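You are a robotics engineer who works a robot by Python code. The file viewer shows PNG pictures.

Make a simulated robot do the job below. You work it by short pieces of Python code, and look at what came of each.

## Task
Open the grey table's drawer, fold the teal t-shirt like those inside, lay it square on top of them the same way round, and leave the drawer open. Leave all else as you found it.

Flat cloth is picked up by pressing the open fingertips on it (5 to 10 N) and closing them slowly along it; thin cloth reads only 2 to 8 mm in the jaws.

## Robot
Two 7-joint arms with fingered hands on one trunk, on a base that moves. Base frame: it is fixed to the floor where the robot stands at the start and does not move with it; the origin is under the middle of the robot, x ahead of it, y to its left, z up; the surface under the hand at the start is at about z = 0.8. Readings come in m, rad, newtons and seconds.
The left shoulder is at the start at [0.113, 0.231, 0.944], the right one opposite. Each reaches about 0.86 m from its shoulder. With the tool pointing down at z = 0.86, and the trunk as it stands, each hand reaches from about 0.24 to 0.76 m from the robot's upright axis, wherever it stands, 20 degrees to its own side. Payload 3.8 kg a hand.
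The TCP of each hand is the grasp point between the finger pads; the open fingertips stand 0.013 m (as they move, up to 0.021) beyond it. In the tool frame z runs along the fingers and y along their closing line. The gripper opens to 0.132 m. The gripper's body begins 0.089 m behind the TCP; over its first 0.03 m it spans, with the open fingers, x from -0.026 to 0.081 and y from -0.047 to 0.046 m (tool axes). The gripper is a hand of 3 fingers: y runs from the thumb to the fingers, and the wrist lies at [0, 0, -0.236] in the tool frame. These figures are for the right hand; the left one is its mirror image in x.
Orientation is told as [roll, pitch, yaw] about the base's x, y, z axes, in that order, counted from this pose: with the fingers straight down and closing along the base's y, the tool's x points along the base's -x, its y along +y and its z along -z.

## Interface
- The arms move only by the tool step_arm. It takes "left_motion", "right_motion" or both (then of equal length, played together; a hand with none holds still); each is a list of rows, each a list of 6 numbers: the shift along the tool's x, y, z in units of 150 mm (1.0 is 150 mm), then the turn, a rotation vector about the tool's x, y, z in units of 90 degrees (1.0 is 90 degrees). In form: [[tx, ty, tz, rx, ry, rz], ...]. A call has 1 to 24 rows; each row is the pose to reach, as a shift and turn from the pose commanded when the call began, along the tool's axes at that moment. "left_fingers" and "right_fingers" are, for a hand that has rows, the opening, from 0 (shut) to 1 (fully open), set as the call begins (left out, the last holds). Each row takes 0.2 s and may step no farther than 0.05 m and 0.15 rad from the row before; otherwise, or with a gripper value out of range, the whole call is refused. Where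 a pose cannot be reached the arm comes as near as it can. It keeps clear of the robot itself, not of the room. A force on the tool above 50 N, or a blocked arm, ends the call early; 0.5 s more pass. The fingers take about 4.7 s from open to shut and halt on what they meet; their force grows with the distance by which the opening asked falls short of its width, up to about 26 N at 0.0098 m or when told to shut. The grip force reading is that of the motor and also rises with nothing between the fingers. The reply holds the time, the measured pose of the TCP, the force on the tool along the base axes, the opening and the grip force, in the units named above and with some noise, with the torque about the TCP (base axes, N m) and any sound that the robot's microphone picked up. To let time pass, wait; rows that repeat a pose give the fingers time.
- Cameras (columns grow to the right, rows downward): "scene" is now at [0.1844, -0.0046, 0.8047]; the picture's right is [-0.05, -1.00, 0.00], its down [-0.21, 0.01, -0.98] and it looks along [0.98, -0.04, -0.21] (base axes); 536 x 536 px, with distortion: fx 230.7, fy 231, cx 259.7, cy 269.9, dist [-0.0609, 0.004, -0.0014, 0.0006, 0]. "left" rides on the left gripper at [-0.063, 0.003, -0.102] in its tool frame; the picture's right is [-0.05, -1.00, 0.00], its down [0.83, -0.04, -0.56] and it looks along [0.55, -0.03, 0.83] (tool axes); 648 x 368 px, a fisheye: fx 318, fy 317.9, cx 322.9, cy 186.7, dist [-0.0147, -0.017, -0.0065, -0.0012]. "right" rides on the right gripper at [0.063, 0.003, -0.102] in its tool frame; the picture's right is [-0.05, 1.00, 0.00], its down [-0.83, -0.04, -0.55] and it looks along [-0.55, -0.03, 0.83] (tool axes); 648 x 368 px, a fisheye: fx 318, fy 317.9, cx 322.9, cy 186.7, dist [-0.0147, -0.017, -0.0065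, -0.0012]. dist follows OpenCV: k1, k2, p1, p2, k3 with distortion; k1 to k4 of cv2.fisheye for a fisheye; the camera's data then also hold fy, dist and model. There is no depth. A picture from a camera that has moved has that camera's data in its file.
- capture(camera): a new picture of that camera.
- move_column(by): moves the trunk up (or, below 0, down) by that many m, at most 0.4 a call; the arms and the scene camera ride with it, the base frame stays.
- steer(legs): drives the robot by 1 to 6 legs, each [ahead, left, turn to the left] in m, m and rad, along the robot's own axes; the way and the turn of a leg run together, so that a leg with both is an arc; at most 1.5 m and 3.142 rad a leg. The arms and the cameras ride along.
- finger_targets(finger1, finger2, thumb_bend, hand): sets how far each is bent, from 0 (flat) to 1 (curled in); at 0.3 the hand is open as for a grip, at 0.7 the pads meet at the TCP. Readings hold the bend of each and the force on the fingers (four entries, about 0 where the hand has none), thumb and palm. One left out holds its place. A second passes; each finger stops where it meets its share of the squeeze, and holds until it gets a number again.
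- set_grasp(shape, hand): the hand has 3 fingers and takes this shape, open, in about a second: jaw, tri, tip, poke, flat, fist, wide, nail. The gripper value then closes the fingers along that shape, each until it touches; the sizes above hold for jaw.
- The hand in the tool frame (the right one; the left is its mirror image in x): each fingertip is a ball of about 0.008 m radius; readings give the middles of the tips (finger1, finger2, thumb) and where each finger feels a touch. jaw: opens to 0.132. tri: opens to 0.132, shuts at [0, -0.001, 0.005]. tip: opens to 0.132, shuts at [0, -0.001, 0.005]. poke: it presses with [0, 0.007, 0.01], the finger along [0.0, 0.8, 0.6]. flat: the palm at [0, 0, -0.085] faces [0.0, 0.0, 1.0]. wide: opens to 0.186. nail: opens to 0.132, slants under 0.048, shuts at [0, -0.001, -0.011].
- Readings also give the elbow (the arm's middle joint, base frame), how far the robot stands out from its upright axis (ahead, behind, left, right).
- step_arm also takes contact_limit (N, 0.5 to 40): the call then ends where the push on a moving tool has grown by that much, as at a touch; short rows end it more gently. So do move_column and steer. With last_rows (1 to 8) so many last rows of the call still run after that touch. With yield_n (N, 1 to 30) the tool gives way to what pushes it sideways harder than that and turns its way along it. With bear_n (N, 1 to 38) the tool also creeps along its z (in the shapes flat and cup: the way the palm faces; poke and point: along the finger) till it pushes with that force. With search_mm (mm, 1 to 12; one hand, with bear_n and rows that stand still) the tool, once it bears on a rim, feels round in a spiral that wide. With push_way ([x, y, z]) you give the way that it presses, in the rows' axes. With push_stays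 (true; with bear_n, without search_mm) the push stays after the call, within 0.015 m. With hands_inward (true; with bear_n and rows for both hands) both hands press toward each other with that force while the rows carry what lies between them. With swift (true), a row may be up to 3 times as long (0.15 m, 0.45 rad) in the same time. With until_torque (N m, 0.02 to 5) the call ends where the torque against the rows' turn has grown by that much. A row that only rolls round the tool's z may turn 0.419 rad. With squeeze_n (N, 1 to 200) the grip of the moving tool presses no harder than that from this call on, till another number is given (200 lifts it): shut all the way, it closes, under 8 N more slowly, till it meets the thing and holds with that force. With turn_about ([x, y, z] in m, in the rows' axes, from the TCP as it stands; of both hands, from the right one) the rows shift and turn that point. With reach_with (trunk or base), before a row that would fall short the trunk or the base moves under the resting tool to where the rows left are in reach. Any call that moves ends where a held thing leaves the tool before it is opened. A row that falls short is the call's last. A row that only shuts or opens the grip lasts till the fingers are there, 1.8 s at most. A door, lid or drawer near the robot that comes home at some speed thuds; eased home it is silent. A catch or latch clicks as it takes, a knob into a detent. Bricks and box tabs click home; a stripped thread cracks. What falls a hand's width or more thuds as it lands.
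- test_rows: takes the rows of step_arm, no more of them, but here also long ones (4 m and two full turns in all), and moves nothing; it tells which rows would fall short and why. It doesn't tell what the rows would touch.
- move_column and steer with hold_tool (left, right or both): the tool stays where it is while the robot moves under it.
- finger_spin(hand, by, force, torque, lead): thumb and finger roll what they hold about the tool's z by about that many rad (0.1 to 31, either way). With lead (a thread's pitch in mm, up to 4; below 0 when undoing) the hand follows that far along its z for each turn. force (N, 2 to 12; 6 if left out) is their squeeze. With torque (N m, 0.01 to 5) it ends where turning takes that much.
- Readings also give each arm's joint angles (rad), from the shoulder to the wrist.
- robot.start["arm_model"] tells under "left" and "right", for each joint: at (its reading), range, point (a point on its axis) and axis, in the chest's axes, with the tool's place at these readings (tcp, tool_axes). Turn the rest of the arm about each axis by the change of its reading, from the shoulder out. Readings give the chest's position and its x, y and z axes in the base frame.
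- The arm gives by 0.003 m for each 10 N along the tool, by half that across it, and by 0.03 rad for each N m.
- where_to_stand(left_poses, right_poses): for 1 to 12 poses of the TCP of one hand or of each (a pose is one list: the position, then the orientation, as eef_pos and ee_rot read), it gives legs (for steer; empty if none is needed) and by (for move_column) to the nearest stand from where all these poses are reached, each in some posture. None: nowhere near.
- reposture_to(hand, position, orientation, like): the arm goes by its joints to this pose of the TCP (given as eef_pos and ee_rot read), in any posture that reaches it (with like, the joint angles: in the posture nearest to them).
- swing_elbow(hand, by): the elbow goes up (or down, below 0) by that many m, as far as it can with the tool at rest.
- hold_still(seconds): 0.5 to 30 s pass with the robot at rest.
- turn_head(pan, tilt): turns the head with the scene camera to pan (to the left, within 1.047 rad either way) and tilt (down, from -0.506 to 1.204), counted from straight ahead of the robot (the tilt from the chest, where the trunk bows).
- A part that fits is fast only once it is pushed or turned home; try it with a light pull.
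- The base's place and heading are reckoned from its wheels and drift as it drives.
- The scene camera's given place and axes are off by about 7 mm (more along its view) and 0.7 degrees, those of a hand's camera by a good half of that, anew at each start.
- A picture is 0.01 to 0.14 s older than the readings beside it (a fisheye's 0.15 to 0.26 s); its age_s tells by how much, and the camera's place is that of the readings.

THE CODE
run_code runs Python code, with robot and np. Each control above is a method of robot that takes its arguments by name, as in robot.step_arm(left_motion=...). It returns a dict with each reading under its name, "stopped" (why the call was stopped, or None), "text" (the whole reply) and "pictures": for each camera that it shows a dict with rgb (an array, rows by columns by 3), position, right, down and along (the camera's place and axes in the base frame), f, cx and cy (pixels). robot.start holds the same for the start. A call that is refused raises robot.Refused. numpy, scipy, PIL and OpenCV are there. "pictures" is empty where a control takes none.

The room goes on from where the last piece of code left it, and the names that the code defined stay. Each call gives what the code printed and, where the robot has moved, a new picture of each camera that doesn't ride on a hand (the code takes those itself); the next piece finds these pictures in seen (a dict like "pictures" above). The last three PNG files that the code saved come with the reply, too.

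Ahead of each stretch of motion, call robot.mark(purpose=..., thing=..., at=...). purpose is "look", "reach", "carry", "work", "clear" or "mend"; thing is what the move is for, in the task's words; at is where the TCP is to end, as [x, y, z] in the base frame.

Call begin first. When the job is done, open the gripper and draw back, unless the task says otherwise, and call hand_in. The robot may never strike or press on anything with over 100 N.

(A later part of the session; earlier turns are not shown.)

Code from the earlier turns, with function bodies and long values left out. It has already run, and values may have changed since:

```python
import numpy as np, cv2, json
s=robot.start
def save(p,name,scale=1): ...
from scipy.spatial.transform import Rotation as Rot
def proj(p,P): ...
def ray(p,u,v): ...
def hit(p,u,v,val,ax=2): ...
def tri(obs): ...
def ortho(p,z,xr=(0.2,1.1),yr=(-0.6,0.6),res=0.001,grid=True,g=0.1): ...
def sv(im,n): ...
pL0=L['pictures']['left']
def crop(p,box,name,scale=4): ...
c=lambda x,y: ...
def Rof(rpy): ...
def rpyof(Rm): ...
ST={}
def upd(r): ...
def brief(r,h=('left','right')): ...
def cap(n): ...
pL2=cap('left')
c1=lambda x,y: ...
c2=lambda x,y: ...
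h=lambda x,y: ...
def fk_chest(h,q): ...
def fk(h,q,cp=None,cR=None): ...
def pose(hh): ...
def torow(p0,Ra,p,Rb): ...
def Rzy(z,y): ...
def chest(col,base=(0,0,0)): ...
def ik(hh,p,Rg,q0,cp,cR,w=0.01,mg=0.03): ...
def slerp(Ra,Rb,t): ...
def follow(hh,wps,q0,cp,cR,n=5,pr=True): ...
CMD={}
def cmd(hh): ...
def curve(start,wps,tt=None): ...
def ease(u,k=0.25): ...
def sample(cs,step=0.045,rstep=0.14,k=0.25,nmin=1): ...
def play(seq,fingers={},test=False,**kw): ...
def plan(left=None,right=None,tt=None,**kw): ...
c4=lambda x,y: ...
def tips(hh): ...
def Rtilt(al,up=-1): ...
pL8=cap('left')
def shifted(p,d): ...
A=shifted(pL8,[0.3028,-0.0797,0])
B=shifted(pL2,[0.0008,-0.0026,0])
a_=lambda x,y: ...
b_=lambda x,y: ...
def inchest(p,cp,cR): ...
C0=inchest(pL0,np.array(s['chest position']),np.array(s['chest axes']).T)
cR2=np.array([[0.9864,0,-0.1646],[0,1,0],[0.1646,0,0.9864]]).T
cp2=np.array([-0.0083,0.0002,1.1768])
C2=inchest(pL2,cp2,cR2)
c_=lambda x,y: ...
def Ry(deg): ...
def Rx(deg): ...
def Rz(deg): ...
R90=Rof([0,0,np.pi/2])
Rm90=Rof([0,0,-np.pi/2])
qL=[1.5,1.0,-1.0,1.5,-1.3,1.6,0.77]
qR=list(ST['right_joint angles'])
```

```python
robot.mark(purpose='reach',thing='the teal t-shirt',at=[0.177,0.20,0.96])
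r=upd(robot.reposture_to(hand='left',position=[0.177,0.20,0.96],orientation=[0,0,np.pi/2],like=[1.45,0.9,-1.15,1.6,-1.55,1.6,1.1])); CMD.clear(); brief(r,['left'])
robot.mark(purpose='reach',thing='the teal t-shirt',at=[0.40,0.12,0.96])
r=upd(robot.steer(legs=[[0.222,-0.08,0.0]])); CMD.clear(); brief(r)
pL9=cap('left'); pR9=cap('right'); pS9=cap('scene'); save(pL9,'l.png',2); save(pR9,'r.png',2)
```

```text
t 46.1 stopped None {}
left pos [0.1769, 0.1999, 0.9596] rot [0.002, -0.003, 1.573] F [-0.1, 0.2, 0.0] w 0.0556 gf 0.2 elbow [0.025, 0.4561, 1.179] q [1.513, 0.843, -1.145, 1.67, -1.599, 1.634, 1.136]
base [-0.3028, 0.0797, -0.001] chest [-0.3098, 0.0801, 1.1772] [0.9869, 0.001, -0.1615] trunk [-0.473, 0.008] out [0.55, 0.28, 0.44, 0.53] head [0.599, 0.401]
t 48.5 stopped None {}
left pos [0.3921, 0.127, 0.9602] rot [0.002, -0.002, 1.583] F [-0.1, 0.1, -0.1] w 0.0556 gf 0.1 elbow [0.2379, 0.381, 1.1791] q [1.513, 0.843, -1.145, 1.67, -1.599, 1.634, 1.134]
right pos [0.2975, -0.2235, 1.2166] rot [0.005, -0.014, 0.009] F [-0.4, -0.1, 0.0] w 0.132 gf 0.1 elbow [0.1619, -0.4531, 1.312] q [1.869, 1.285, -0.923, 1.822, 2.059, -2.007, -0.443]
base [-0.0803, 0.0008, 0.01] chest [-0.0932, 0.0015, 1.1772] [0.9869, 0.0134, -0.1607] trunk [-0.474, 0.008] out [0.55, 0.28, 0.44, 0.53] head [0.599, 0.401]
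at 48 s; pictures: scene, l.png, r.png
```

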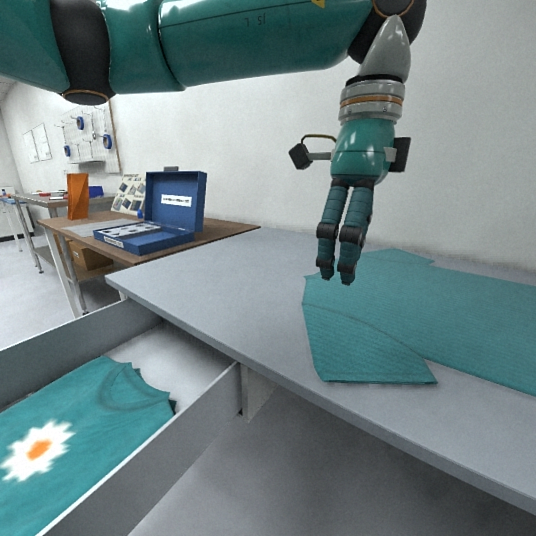

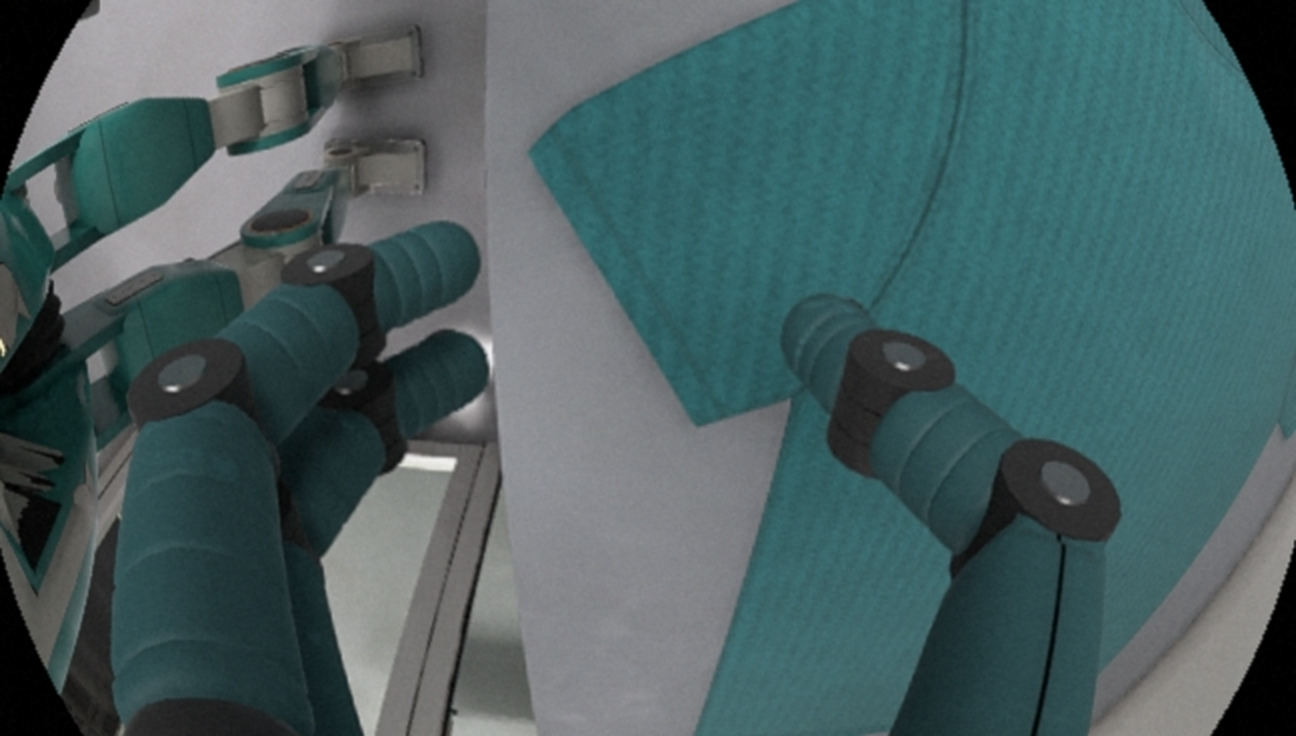

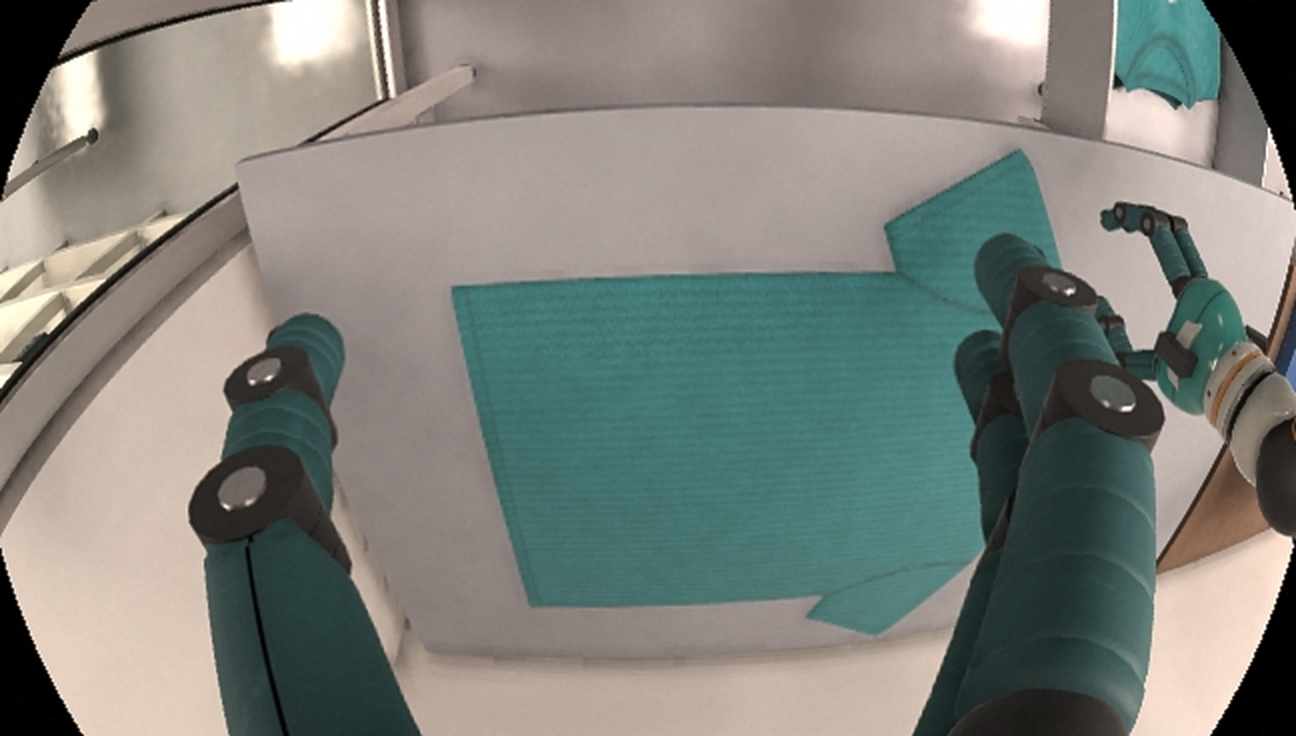

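```python
zc=0.805
for n,p,uv in[('tip L',pL9,(528,152)),('tip R',pR9,(1022,149)),('cuff L',pL9,(697,427)),('cuff R',pR9,(885,225)),('hem near',pR9,(452,287)),('hem far',pR9,(531,606)),('far tip',pR9,(876,635)),('far cuff',pR9,(806,616)),('far pit',pR9,(822,596)),('pit',pR9,(896,272)),('pit L',pL9,(791,398))]:
    print(n,np.round(hit(p,*h(*uv),zc),4))
print('edge',hit(pL9,*h(486,100),0.8),hit(pL9,*h(536,730),0.8),hit(pR9,*h(240,160),0.8),hit(pR9,*h(1100,138),0.8))
robot.mark(purpose='look',thing='the teal t-shirt',at=[0.392,0.127,0.96])
r=upd(robot.turn_head(pan=0.0,tilt=0.55)); print(r['head pan, tilt'],r.get('cut short'))
seq=plan(left=[([0.40,0.118,0.875],R90)],right=[([0.44,-0.33,1.02],slerp(cmd('right')[1],Rm90,0.65)),([0.505,-0.375,0.875],Rm90)])
play(seq,test=True)
robot.mark(purpose='reach',thing='the teal t-shirt',at=[0.505,-0.375,0.875])
r=play(seq,fingers={'left':0.38,'right':0.38}); brief(r)
pL10=cap('left'); pR10=cap('right'); save(pL10,'l.png',2); save(pR10,'r.png',2)
```

```text
tip L [0.3434 0.1249 0.805 ]
tip R [0.3501 0.1237 0.805 ]
cuff L [ 0.4276 -0.013   0.805 ]
cuff R [ 0.4328 -0.0117  0.805 ]
hem near [ 0.4785 -0.4084  0.805 ]
hem far [ 0.9754 -0.4136  0.805 ]
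far tip [1.1136 0.1146 0.805 ]
far cuff [ 1.0302 -0.0164  0.805 ]
far pit [0.9805 0.     0.805 ]
pit [0.4802 0.0058 0.805 ]
pit L [0.4736 0.0083 0.805 ]
edge [0.32443312 0.1464992  0.8       ] [ 0.31813446 -0.41358666  0.8       ] [ 0.32309662 -0.60791052  0.8       ] [0.32714115 0.22685538 0.8       ]
[0.0, 0.55] None
16 rows; ['every row is in reach']
t 53.5 stopped None {"left joints allow a turn about the tool's z of": [4.014, -1.92], "right joints allow a turn about the tool's z of": [2.618, -3.142]}
left pos [0.4003, 0.1183, 0.8751] rot [-0.004, -0.004, 1.574] F [0.1, 0.0, -0.2] w 0.05 gf 0.0 elbow [0.239, 0.3691, 1.1351] q [1.405, 0.763, -1.222, 1.6, -1.731, 1.506, 1.105]
right pos [0.5054, -0.3744, 0.8756] rot [0.003, 0.002, -1.571] F [-0.4, 0.0, 0.1] w 0.0504 gf 0.0 elbow [0.215, -0.426, 1.1701] q [1.421, 1.025, -1.363, 0.997, 1.667, -1.361, 0.274]
base [-0.0802, 0.0008, 0.01] chest [-0.0923, 0.0012, 1.1769] [0.9866, 0.0134, -0.1628] trunk [-0.474, 0.008] out [0.65, 0.28, 0.43, 0.5] head [0.0, 0.55]
at 53 s; pictures: scene, l.png, r.png
```

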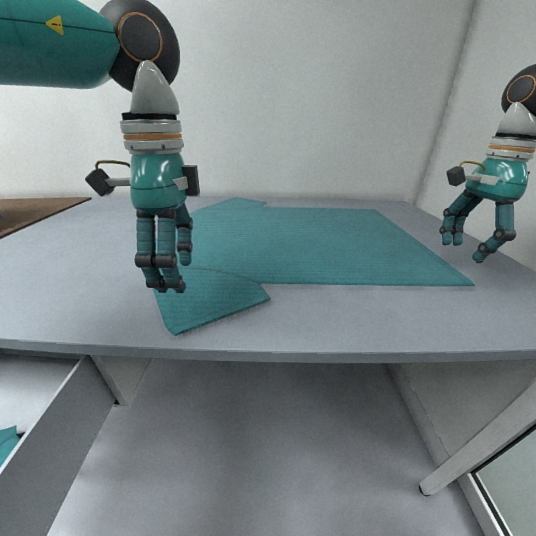

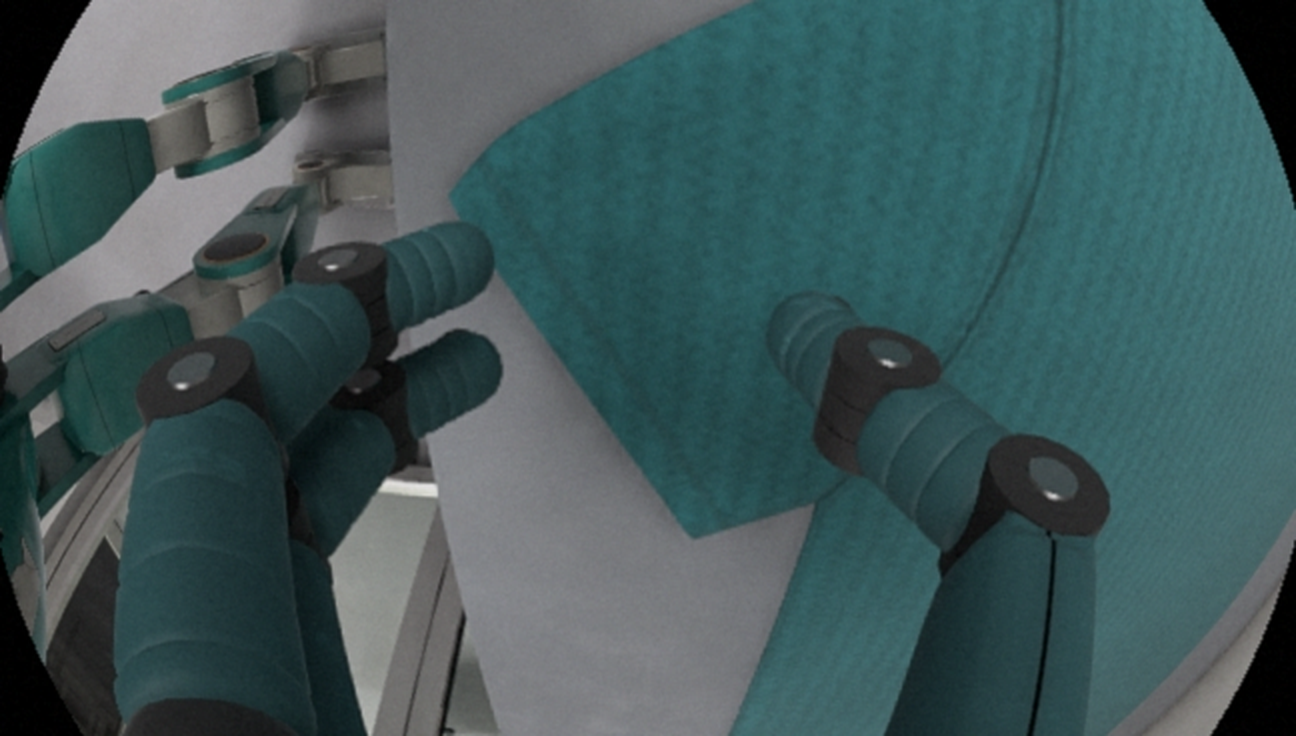

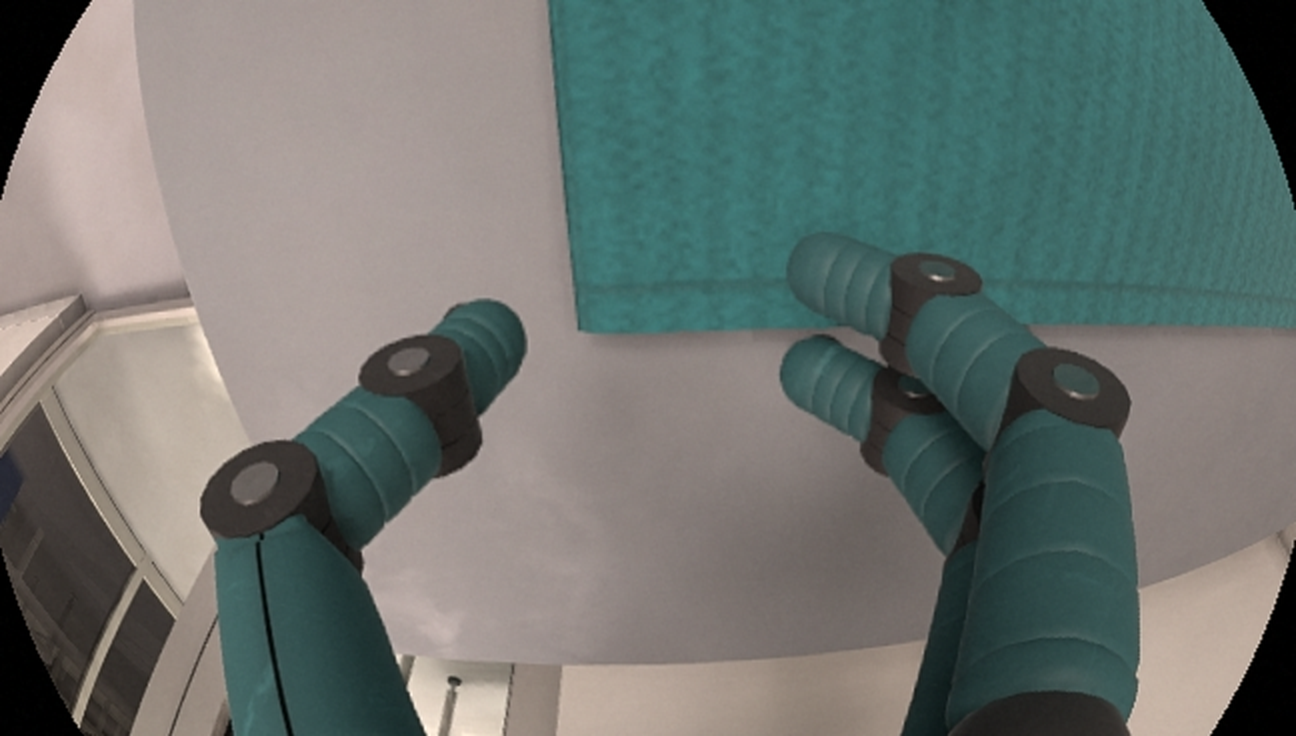

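```python
print('tip',tri([(pL9,*h(528,152)),(pL10,*h(450,194))]),hit(pL10,*h(450,194),0.805))
print('cuff',tri([(pL9,*h(697,427)),(pL10,*h(694,540))]),hit(pL10,*h(694,540),0.805))
print('hem',tri([(pR9,*h(452,287)),(pR10,*h(579,331))]),hit(pR10,*h(579,331),0.805),hit(pR10,*h(550,5),0.805))
for hh,p in(('left',pL10),('right',pR10)):
    print(np.round(tips(hh),4),np.round((proj(p,tips(hh))+0.25)*2))
a=ortho(pL10,0.805,xr=(0.3,0.6),yr=(-0.05,0.25),res=0.0005,g=0.05); b=ortho(pR10,0.805,xr=(0.35,0.65),yr=(-0.55,-0.25),res=0.0005,g=0.05)
sv(np.hstack([a[:600,:600],b[:600,:600]]),'o.png')
```

```text
tip (array([0.34202395, 0.12283626, 0.79796866]), [array([-0.2,  0.3]), array([ 0.2, -0.5])]) [0.34403156 0.1247659  0.805     ]
cuff (array([ 0.42736639, -0.01127693,  0.80763721]), [array([0.1, 0.3]), array([-0.2, -0.3])]) [ 0.42802812 -0.01464376  0.805     ]
hem (array([ 0.48147546, -0.41095278,  0.79945048]), [array([-0.2,  0.1]), array([-0.3, -0.8])]) [ 0.48243103 -0.40838162  0.805     ] [ 0.48357265 -0.30959735  0.805     ]
[[0.3669 0.1301 0.8705]
 [0.3679 0.1057 0.8697]
 [0.4347 0.1185 0.8711]] [[470. 272.]
 [485. 377.]
 [816. 343.]]
[[ 0.5387 -0.3626  0.8708]
 [ 0.5378 -0.3859  0.87  ]
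 [ 0.4716 -0.3751  0.8718]] [[821. 281.]
 [806. 380.]
 [480. 356.]]
at 53 s; pictures: o.png
```

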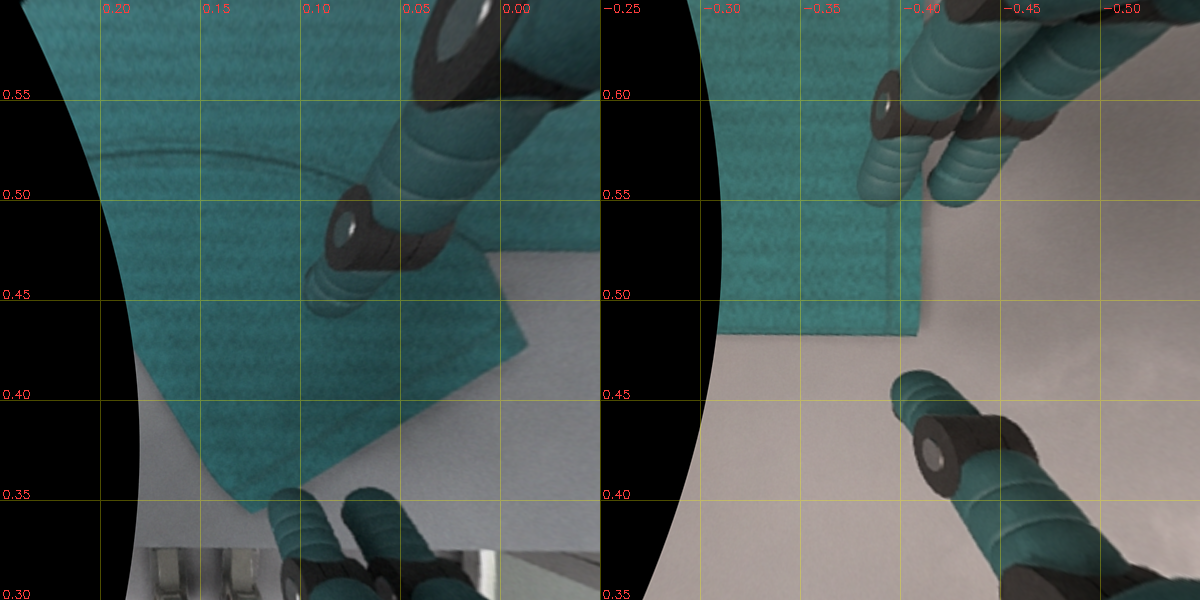

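```python
robot.mark(purpose='reach',thing='the teal t-shirt',at=[0.506,-0.381,0.815])
r=play(plan(left=[([0.40,0.121,0.826],R90)],right=[([0.506,-0.381,0.826],Rm90)],step=0.02)); print(r['left_wrist_force'],r['right_wrist_force'])
r=play({hh:[cmd(hh)]*6 for hh in('left','right')},bear_n=7); brief(r); print(r['left_finger forces'],r['right_finger forces'])
pL11=cap('left'); pR11=cap('right'); save(pL11,'l.png',2); save(pR11,'r.png',2)
```

```text
[-0.1, 0.3, 0.0] [-0.1, -0.1, 0.2]
t 56.4 stopped None {'left_mean force': [-0.07, 0.49, 3.57], 'right_mean force': [-0.42, -0.35, 3.23], "left joints allow a turn about the tool's z of": [4.014, -2.269], "right joints allow a turn about the tool's z of": [2.793, -3.142]}
left pos [0.4001, 0.121, 0.8142] rot [0.0, 0.0, 1.574] F [-0.2, 1.4, 10.4] w 0.0508 gf 0.0 elbow [0.2341, 0.3629, 1.1039] q [1.321, 0.714, -1.271, 1.525, -1.808, 1.414, 1.068]
right pos [0.5073, -0.3803, 0.8162] rot [0.014, 0.0, -1.569] F [-1.2, -0.6, 8.7] w 0.0496 gf 0.0 elbow [0.2199, -0.413, 1.1349] q [1.328, 0.941, -1.351, 0.878, 1.635, -1.269, 0.213]
base [-0.0802, 0.0008, 0.01] chest [-0.0938, 0.0013, 1.177] [0.9869, 0.0134, -0.1606] trunk [-0.474, 0.008] out [0.65, 0.28, 0.42, 0.48] head [0.0, 0.55]
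[0.1, 0.1, 0.0, 0.0, 0.0, 0.0] [0.0, 0.0, 0.0, 0.0, 0.1, 0.0]
at 56 s; pictures: scene, l.png, r.png
```

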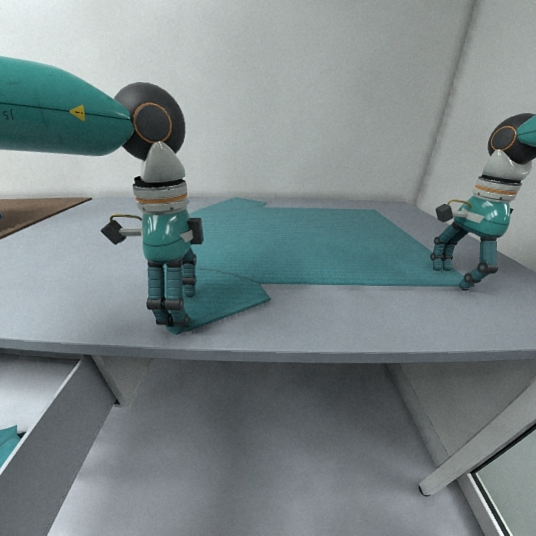

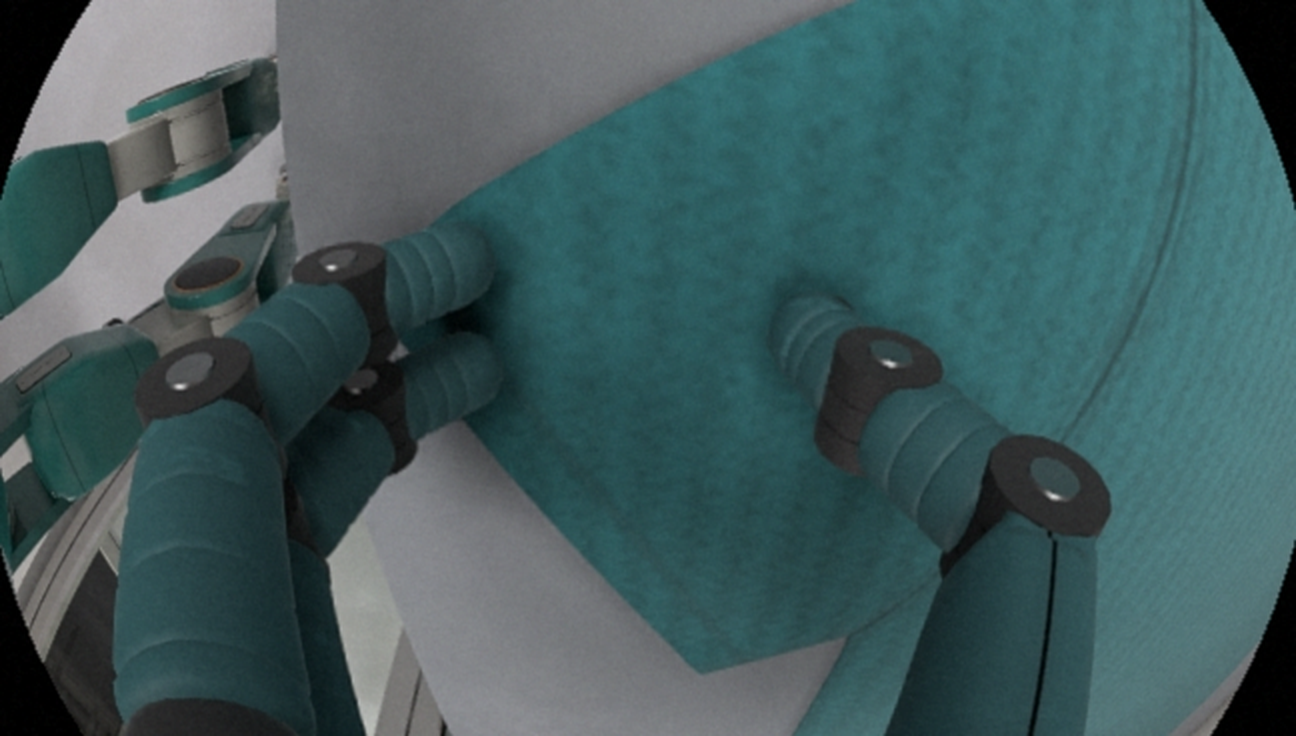

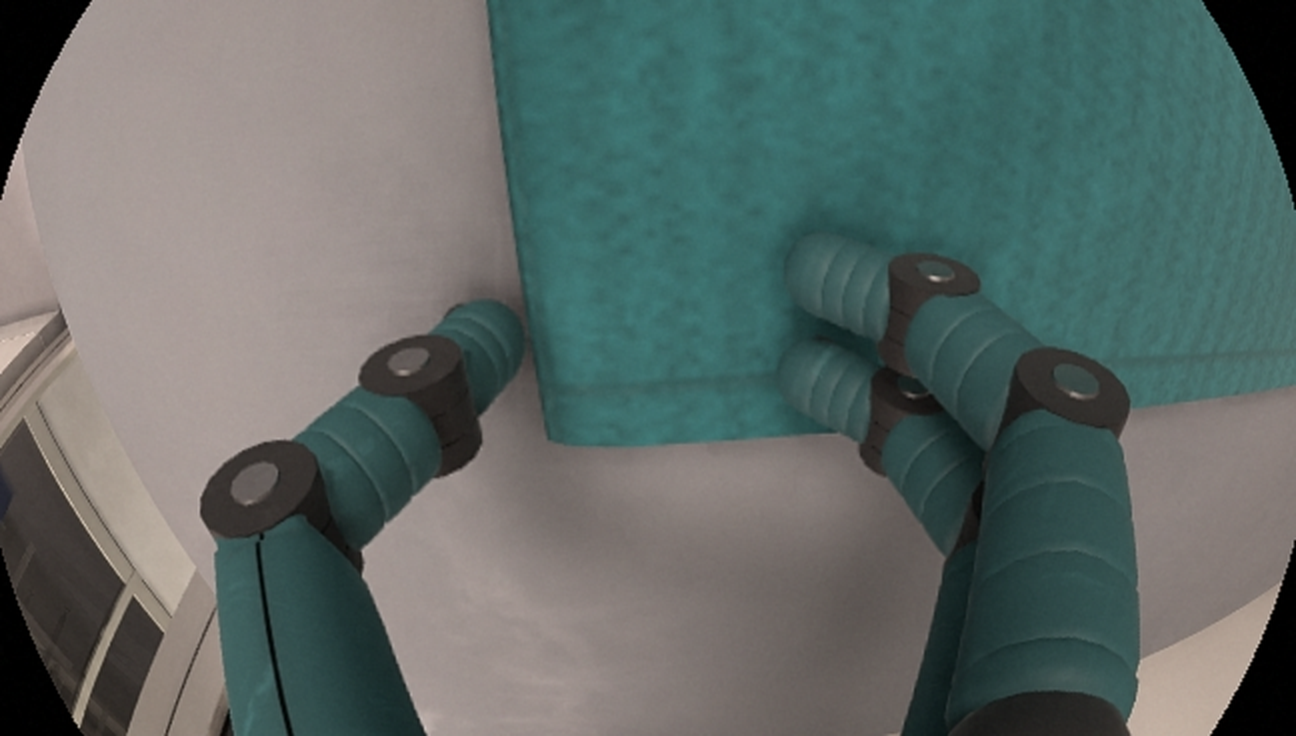

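```python
robot.mark(purpose='work',thing='the teal t-shirt',at=[0.506,-0.381,0.815])
Z=[[0.]*6]
r=upd(robot.step_arm(left_motion=Z*12,right_motion=Z*12,left_fingers=0.0,right_fingers=0.0,bear_n=7)); CMD.clear(); brief(r); print(r['left_finger forces'],r['right_finger forces'],r['left_fingertips'],r['right_fingertips'])
pL12=cap('left'); pR12=cap('right'); save(pL12,'l.png',2); save(pR12,'r.png',2)
```

```text
t 61.8 stopped None {'left_mean force': [0.69, 0.19, 6.45], 'right_mean force': [0.12, 0.34, 6.83], "left joints allow a turn about the tool's z of": [4.014, -2.269], "right joints allow a turn about the tool's z of": [2.793, -3.142]}
left pos [0.4008, 0.1208, 0.8148] rot [-0.007, 0.0, 1.573] F [0.8, 0.3, 6.9] w 0.0 gf 25.5 elbow [0.2341, 0.364, 1.1041] q [1.323, 0.717, -1.271, 1.534, -1.813, 1.412, 1.073]
right pos [0.5076, -0.38, 0.8163] rot [0.011, 0.002, -1.567] F [0.2, 0.6, 6.6] w 0.0 gf 25.8 elbow [0.2201, -0.4119, 1.1351] q [1.33, 0.939, -1.349, 0.874, 1.637, -1.274, 0.209]
base [-0.0802, 0.0008, 0.01] chest [-0.0931, 0.0014, 1.177] [0.9867, 0.0133, -0.1622] trunk [-0.474, 0.008] out [0.64, 0.28, 0.42, 0.48] head [0.0, 0.55]
[0.0, 0.0, 0.0, 0.0, 0.1, 0.0] [0.0, 0.0, 0.0, 0.0, 0.0, 0.0] [[-0.0121, 0.0016, 0.0052], [0.0129, 0.003, 0.0048], [0.0002, -0.0111, 0.0042]] [[0.012, 0.0096, 0.0048], [-0.0127, 0.0123, 0.0052], [0.0005, -0.0032, 0.0041]]
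at 62 s; pictures: scene, l.png, r.png
```

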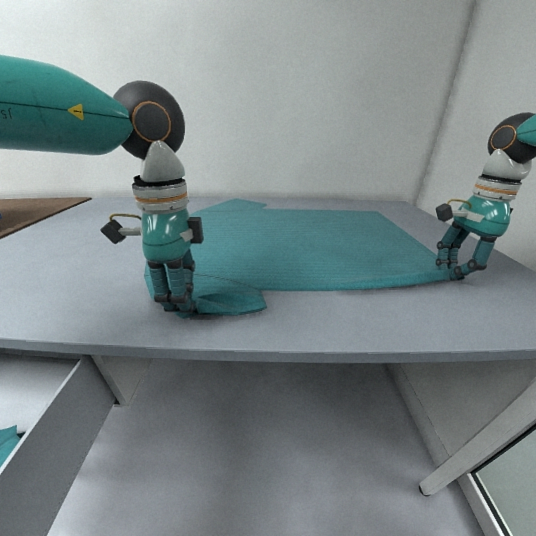

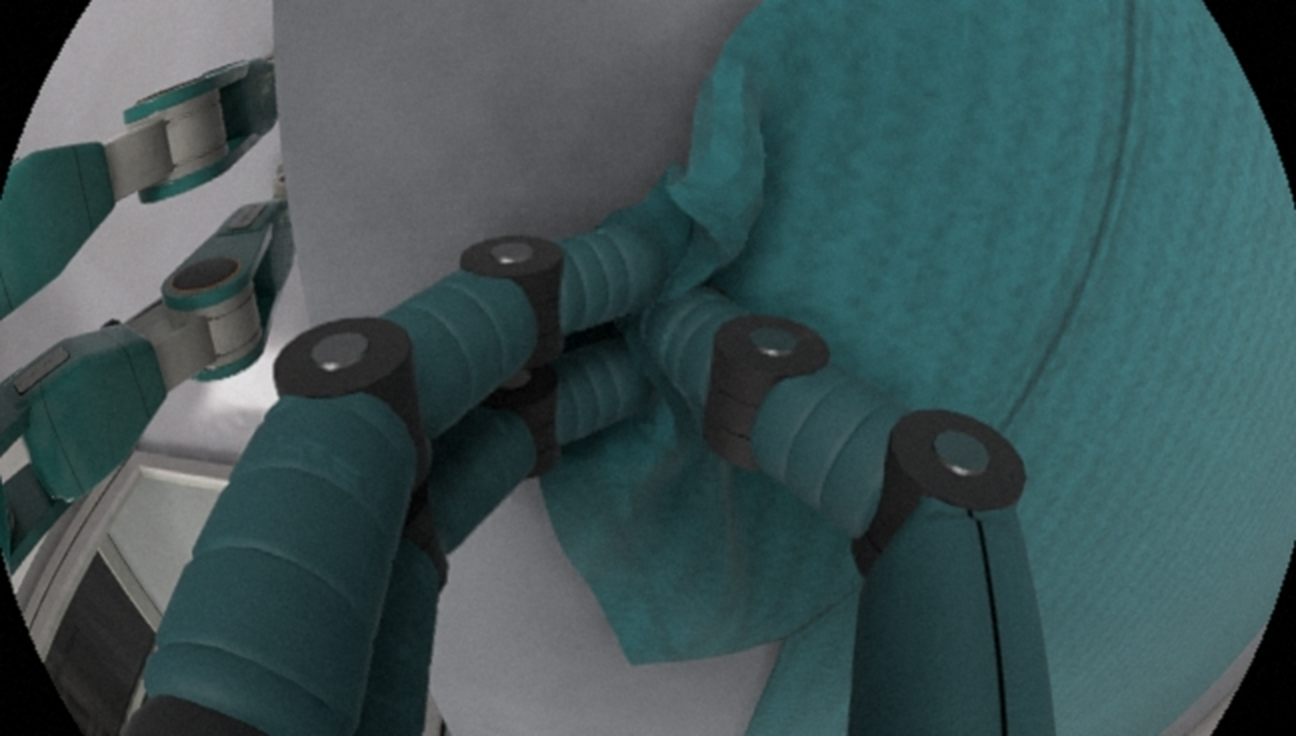

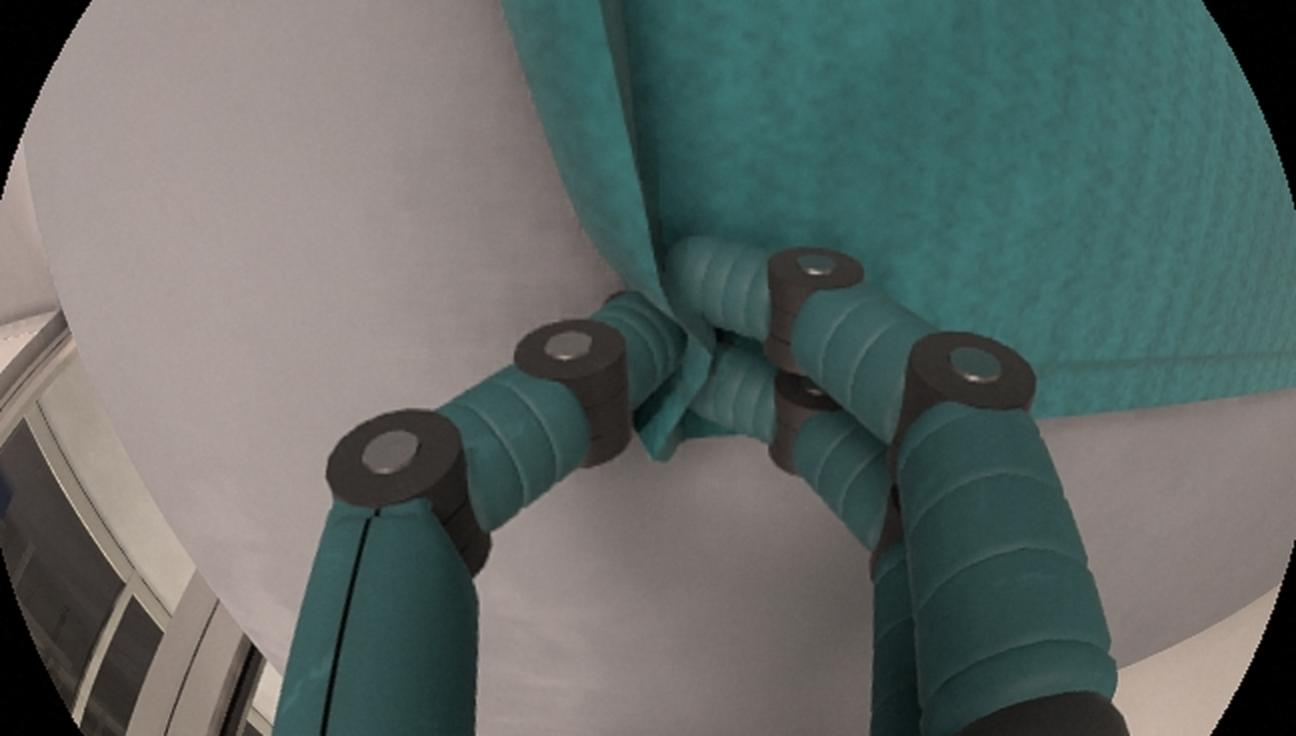

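```python
gL=np.array([0.4008,0.1208,0.815]); gR=np.array([0.5076,-0.380,0.816])
def off(d,Rr=np.eye(3)): return dict(left=[(gL+d,Rr@R90)],right=[(gR+d,Rr@Rm90)])
robot.mark(purpose='work',thing='the teal t-shirt',at=[0.46,-0.373,0.84])
d1=np.array([-0.004,0,0.015]); d2=np.array([-0.045,0.007,0.024])
r=play(plan(left=[(gL+d1,R90),(gL+d2,R90)],right=[(gR+d1,Rm90),(gR+d2,Rm90)],step=0.012)); brief(r)
pL13=cap('left'); pR13=cap('right'); save(pL13,'l.png',2); save(pR13,'r.png',2); save(cap('scene'),'s.png',2)
```

```text
t 64.0 stopped None {"left joints allow a turn about the tool's z of": [4.189, -2.094], "right joints allow a turn about the tool's z of": [2.618, -3.316]}
left pos [0.3553, 0.1284, 0.8359] rot [0.005, 0.0, 1.573] F [0.5, -0.3, -0.4] w 0.0 gf 26.6 elbow [0.2229, 0.393, 1.114] q [1.309, 0.817, -1.253, 1.766, -1.803, 1.457, 1.201]
right pos [0.4619, -0.3738, 0.837] rot [-0.013, 0.0, -1.576] F [0.1, -0.2, 0.1] w 0.0 gf 25.8 elbow [0.1889, -0.4559, 1.156] q [1.309, 1.117, -1.337, 1.223, 1.613, -1.297, 0.396]
base [-0.0801, 0.0008, 0.01] chest [-0.092, 0.0009, 1.1767] [0.9865, 0.0134, -0.1631] trunk [-0.474, 0.008] out [0.59, 0.28, 0.45, 0.53] head [0.0, 0.55]
at 64 s; pictures: scene, l.png, r.png, s.png
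```

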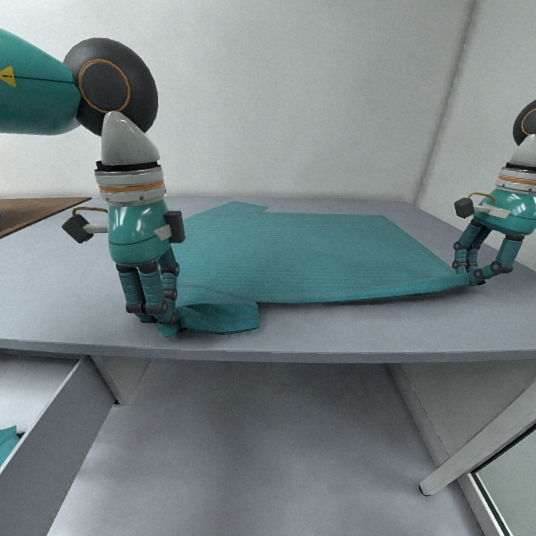

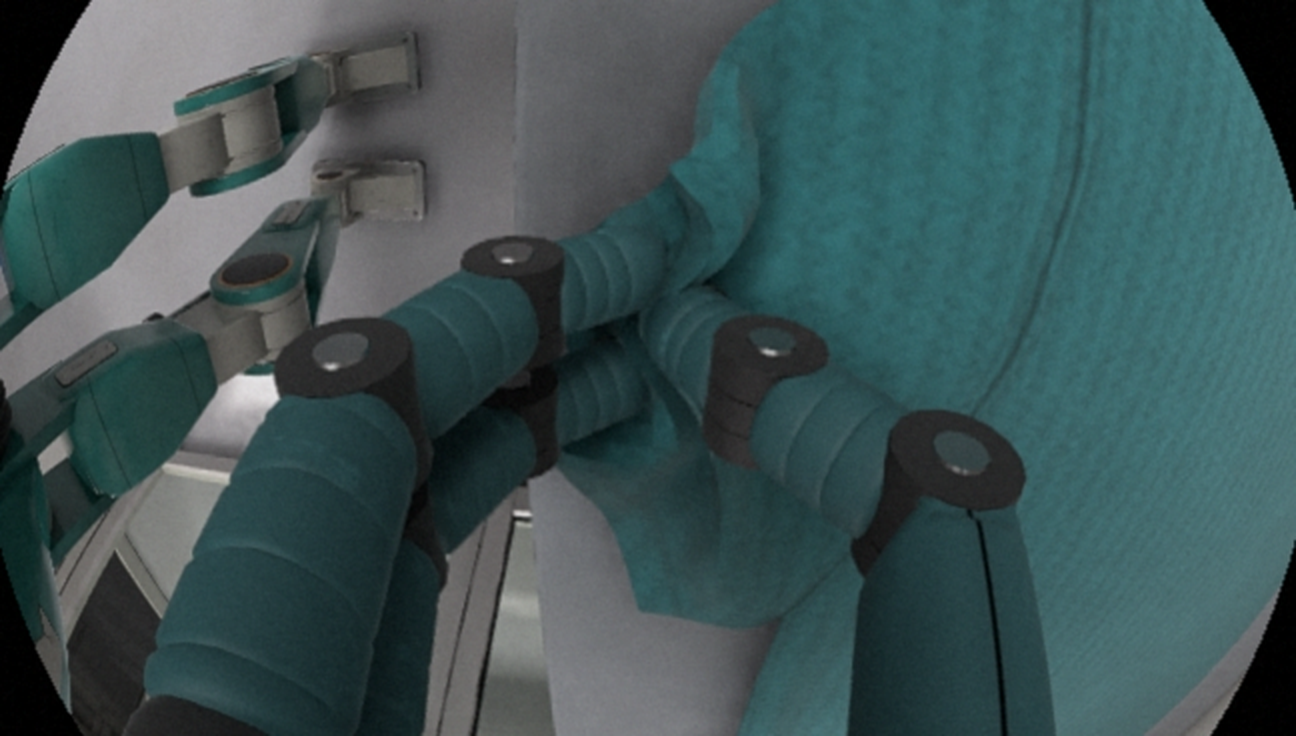

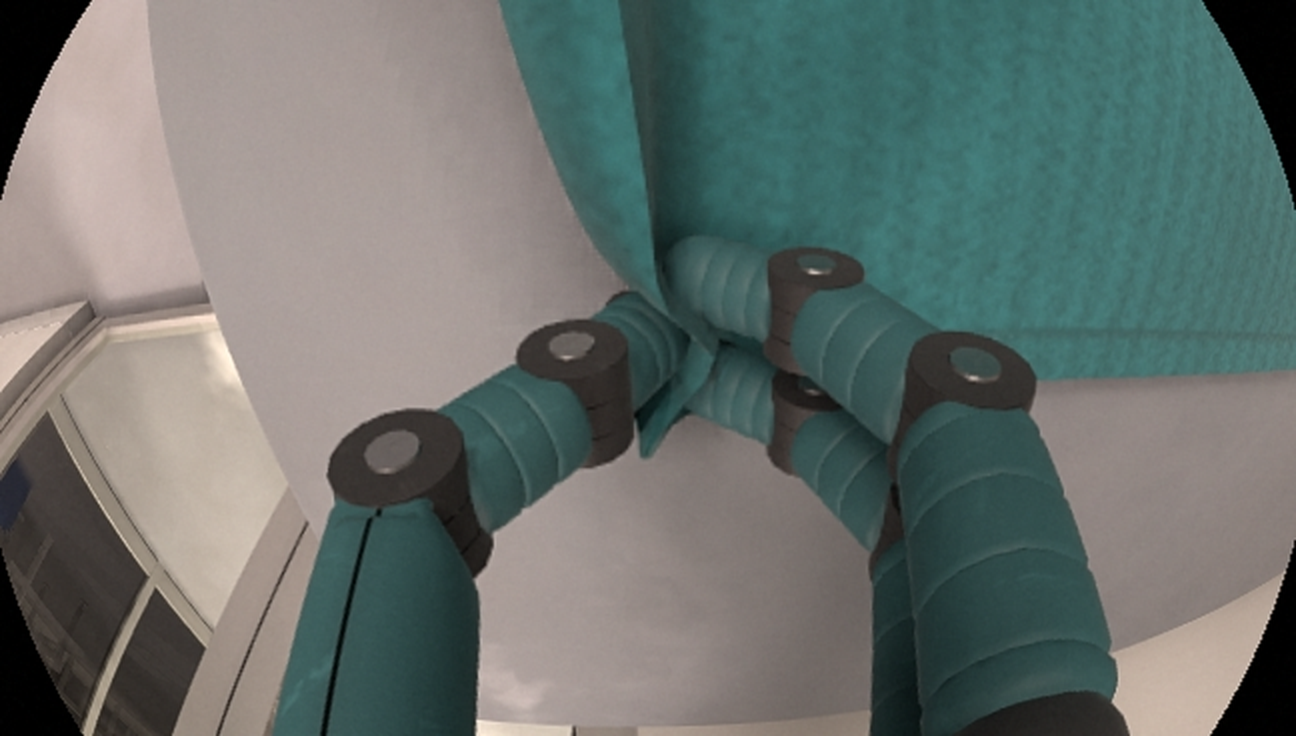

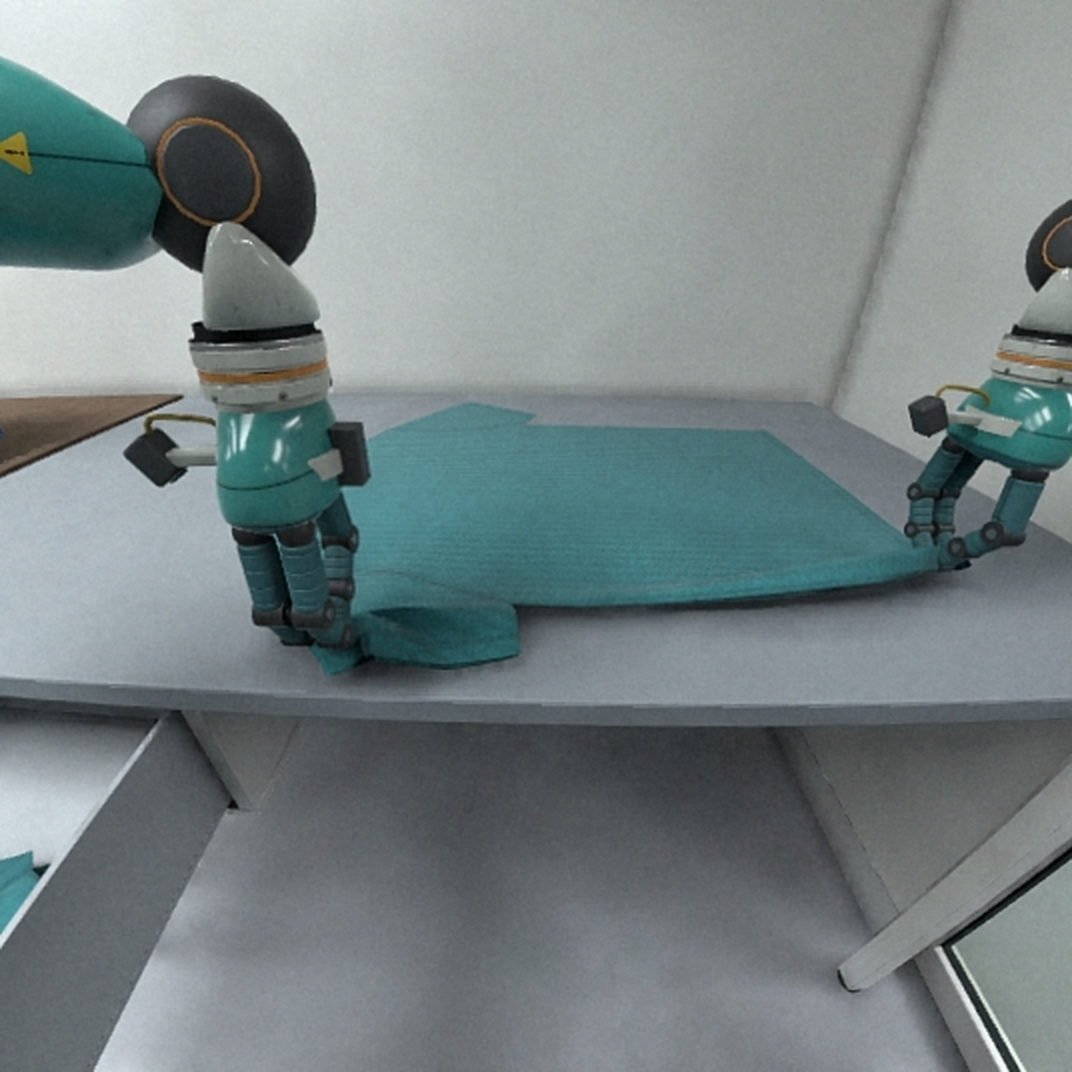

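```python
xf=0.375
def arc(xc,r,phi,y,z0=0.805): 
    a=np.radians(phi); return np.array([xc-r*np.cos(a),y,z0+r*np.sin(a)])
yL,yR=0.157,-0.347
wl=[(np.array([0.215,yL,0.84]),R90),(arc(xf,0.168,45,yL),Ry(2)@R90),(arc(xf,0.168,80,yL),Ry(8)@R90),(arc(xf,0.165,112,yL),Ry(13)@R90)]
wr=[(np.array([0.321,yR,0.84]),Rm90),(arc(xf,0.078,52,yR),Ry(8)@Rm90),(arc(xf,0.085,82,yR),Ry(18)@Rm90),(arc(xf,0.080,108,yR),Ry(28)@Rm90)]
seq=plan(left=wl,right=wr,tt=[0,0.36,0.57,0.79,1],step=0.022,k=0.12); play(seq,test=True)
```

```text
32 rows; ['every row is in reach']
at 64 s; pictures: scene
```

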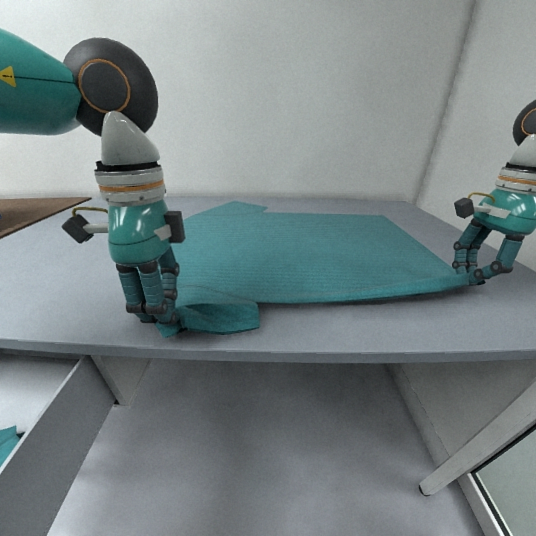

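```python
robot.mark(purpose='work',thing='the teal t-shirt',at=[float(x) for x in wl[-1][0]])
r=play(seq); brief(r)
pL14=cap('left'); pR14=cap('right'); pS14=cap('scene'); save(pL14,'l.png',2); save(pR14,'r.png',2); save(pS14,'s.png',2)
```

```text
t 71.4 stopped None {"left joints allow a turn about the tool's z of": [3.665, -2.269], "right joints allow a turn about the tool's z of": [2.793, -3.316]}
left pos [0.4365, 0.1571, 0.9542] rot [0.232, -0.002, 1.569] F [-0.1, -0.1, -0.4] w 0.0 gf 26.1 elbow [0.2541, 0.339, 1.176] q [1.55, 0.707, -1.168, 1.166, -1.48, 1.775, 0.773]
right pos [0.3998, -0.3471, 0.8783] rot [-0.496, -0.003, -1.574] F [-0.4, 0.2, -0.3] w 0.0 gf 25.8 elbow [0.2281, -0.4042, 1.1578] q [1.415, 0.937, -1.403, 0.942, 1.813, -1.794, 0.302]
base [-0.0802, 0.0008, 0.01] chest [-0.0932, 0.0012, 1.1776] [0.9873, 0.0134, -0.1585] trunk [-0.474, 0.008] out [0.65, 0.28, 0.4, 0.48] head [0.0, 0.55]
at 72 s; pictures: scene, l.png, r.png, s.png
```

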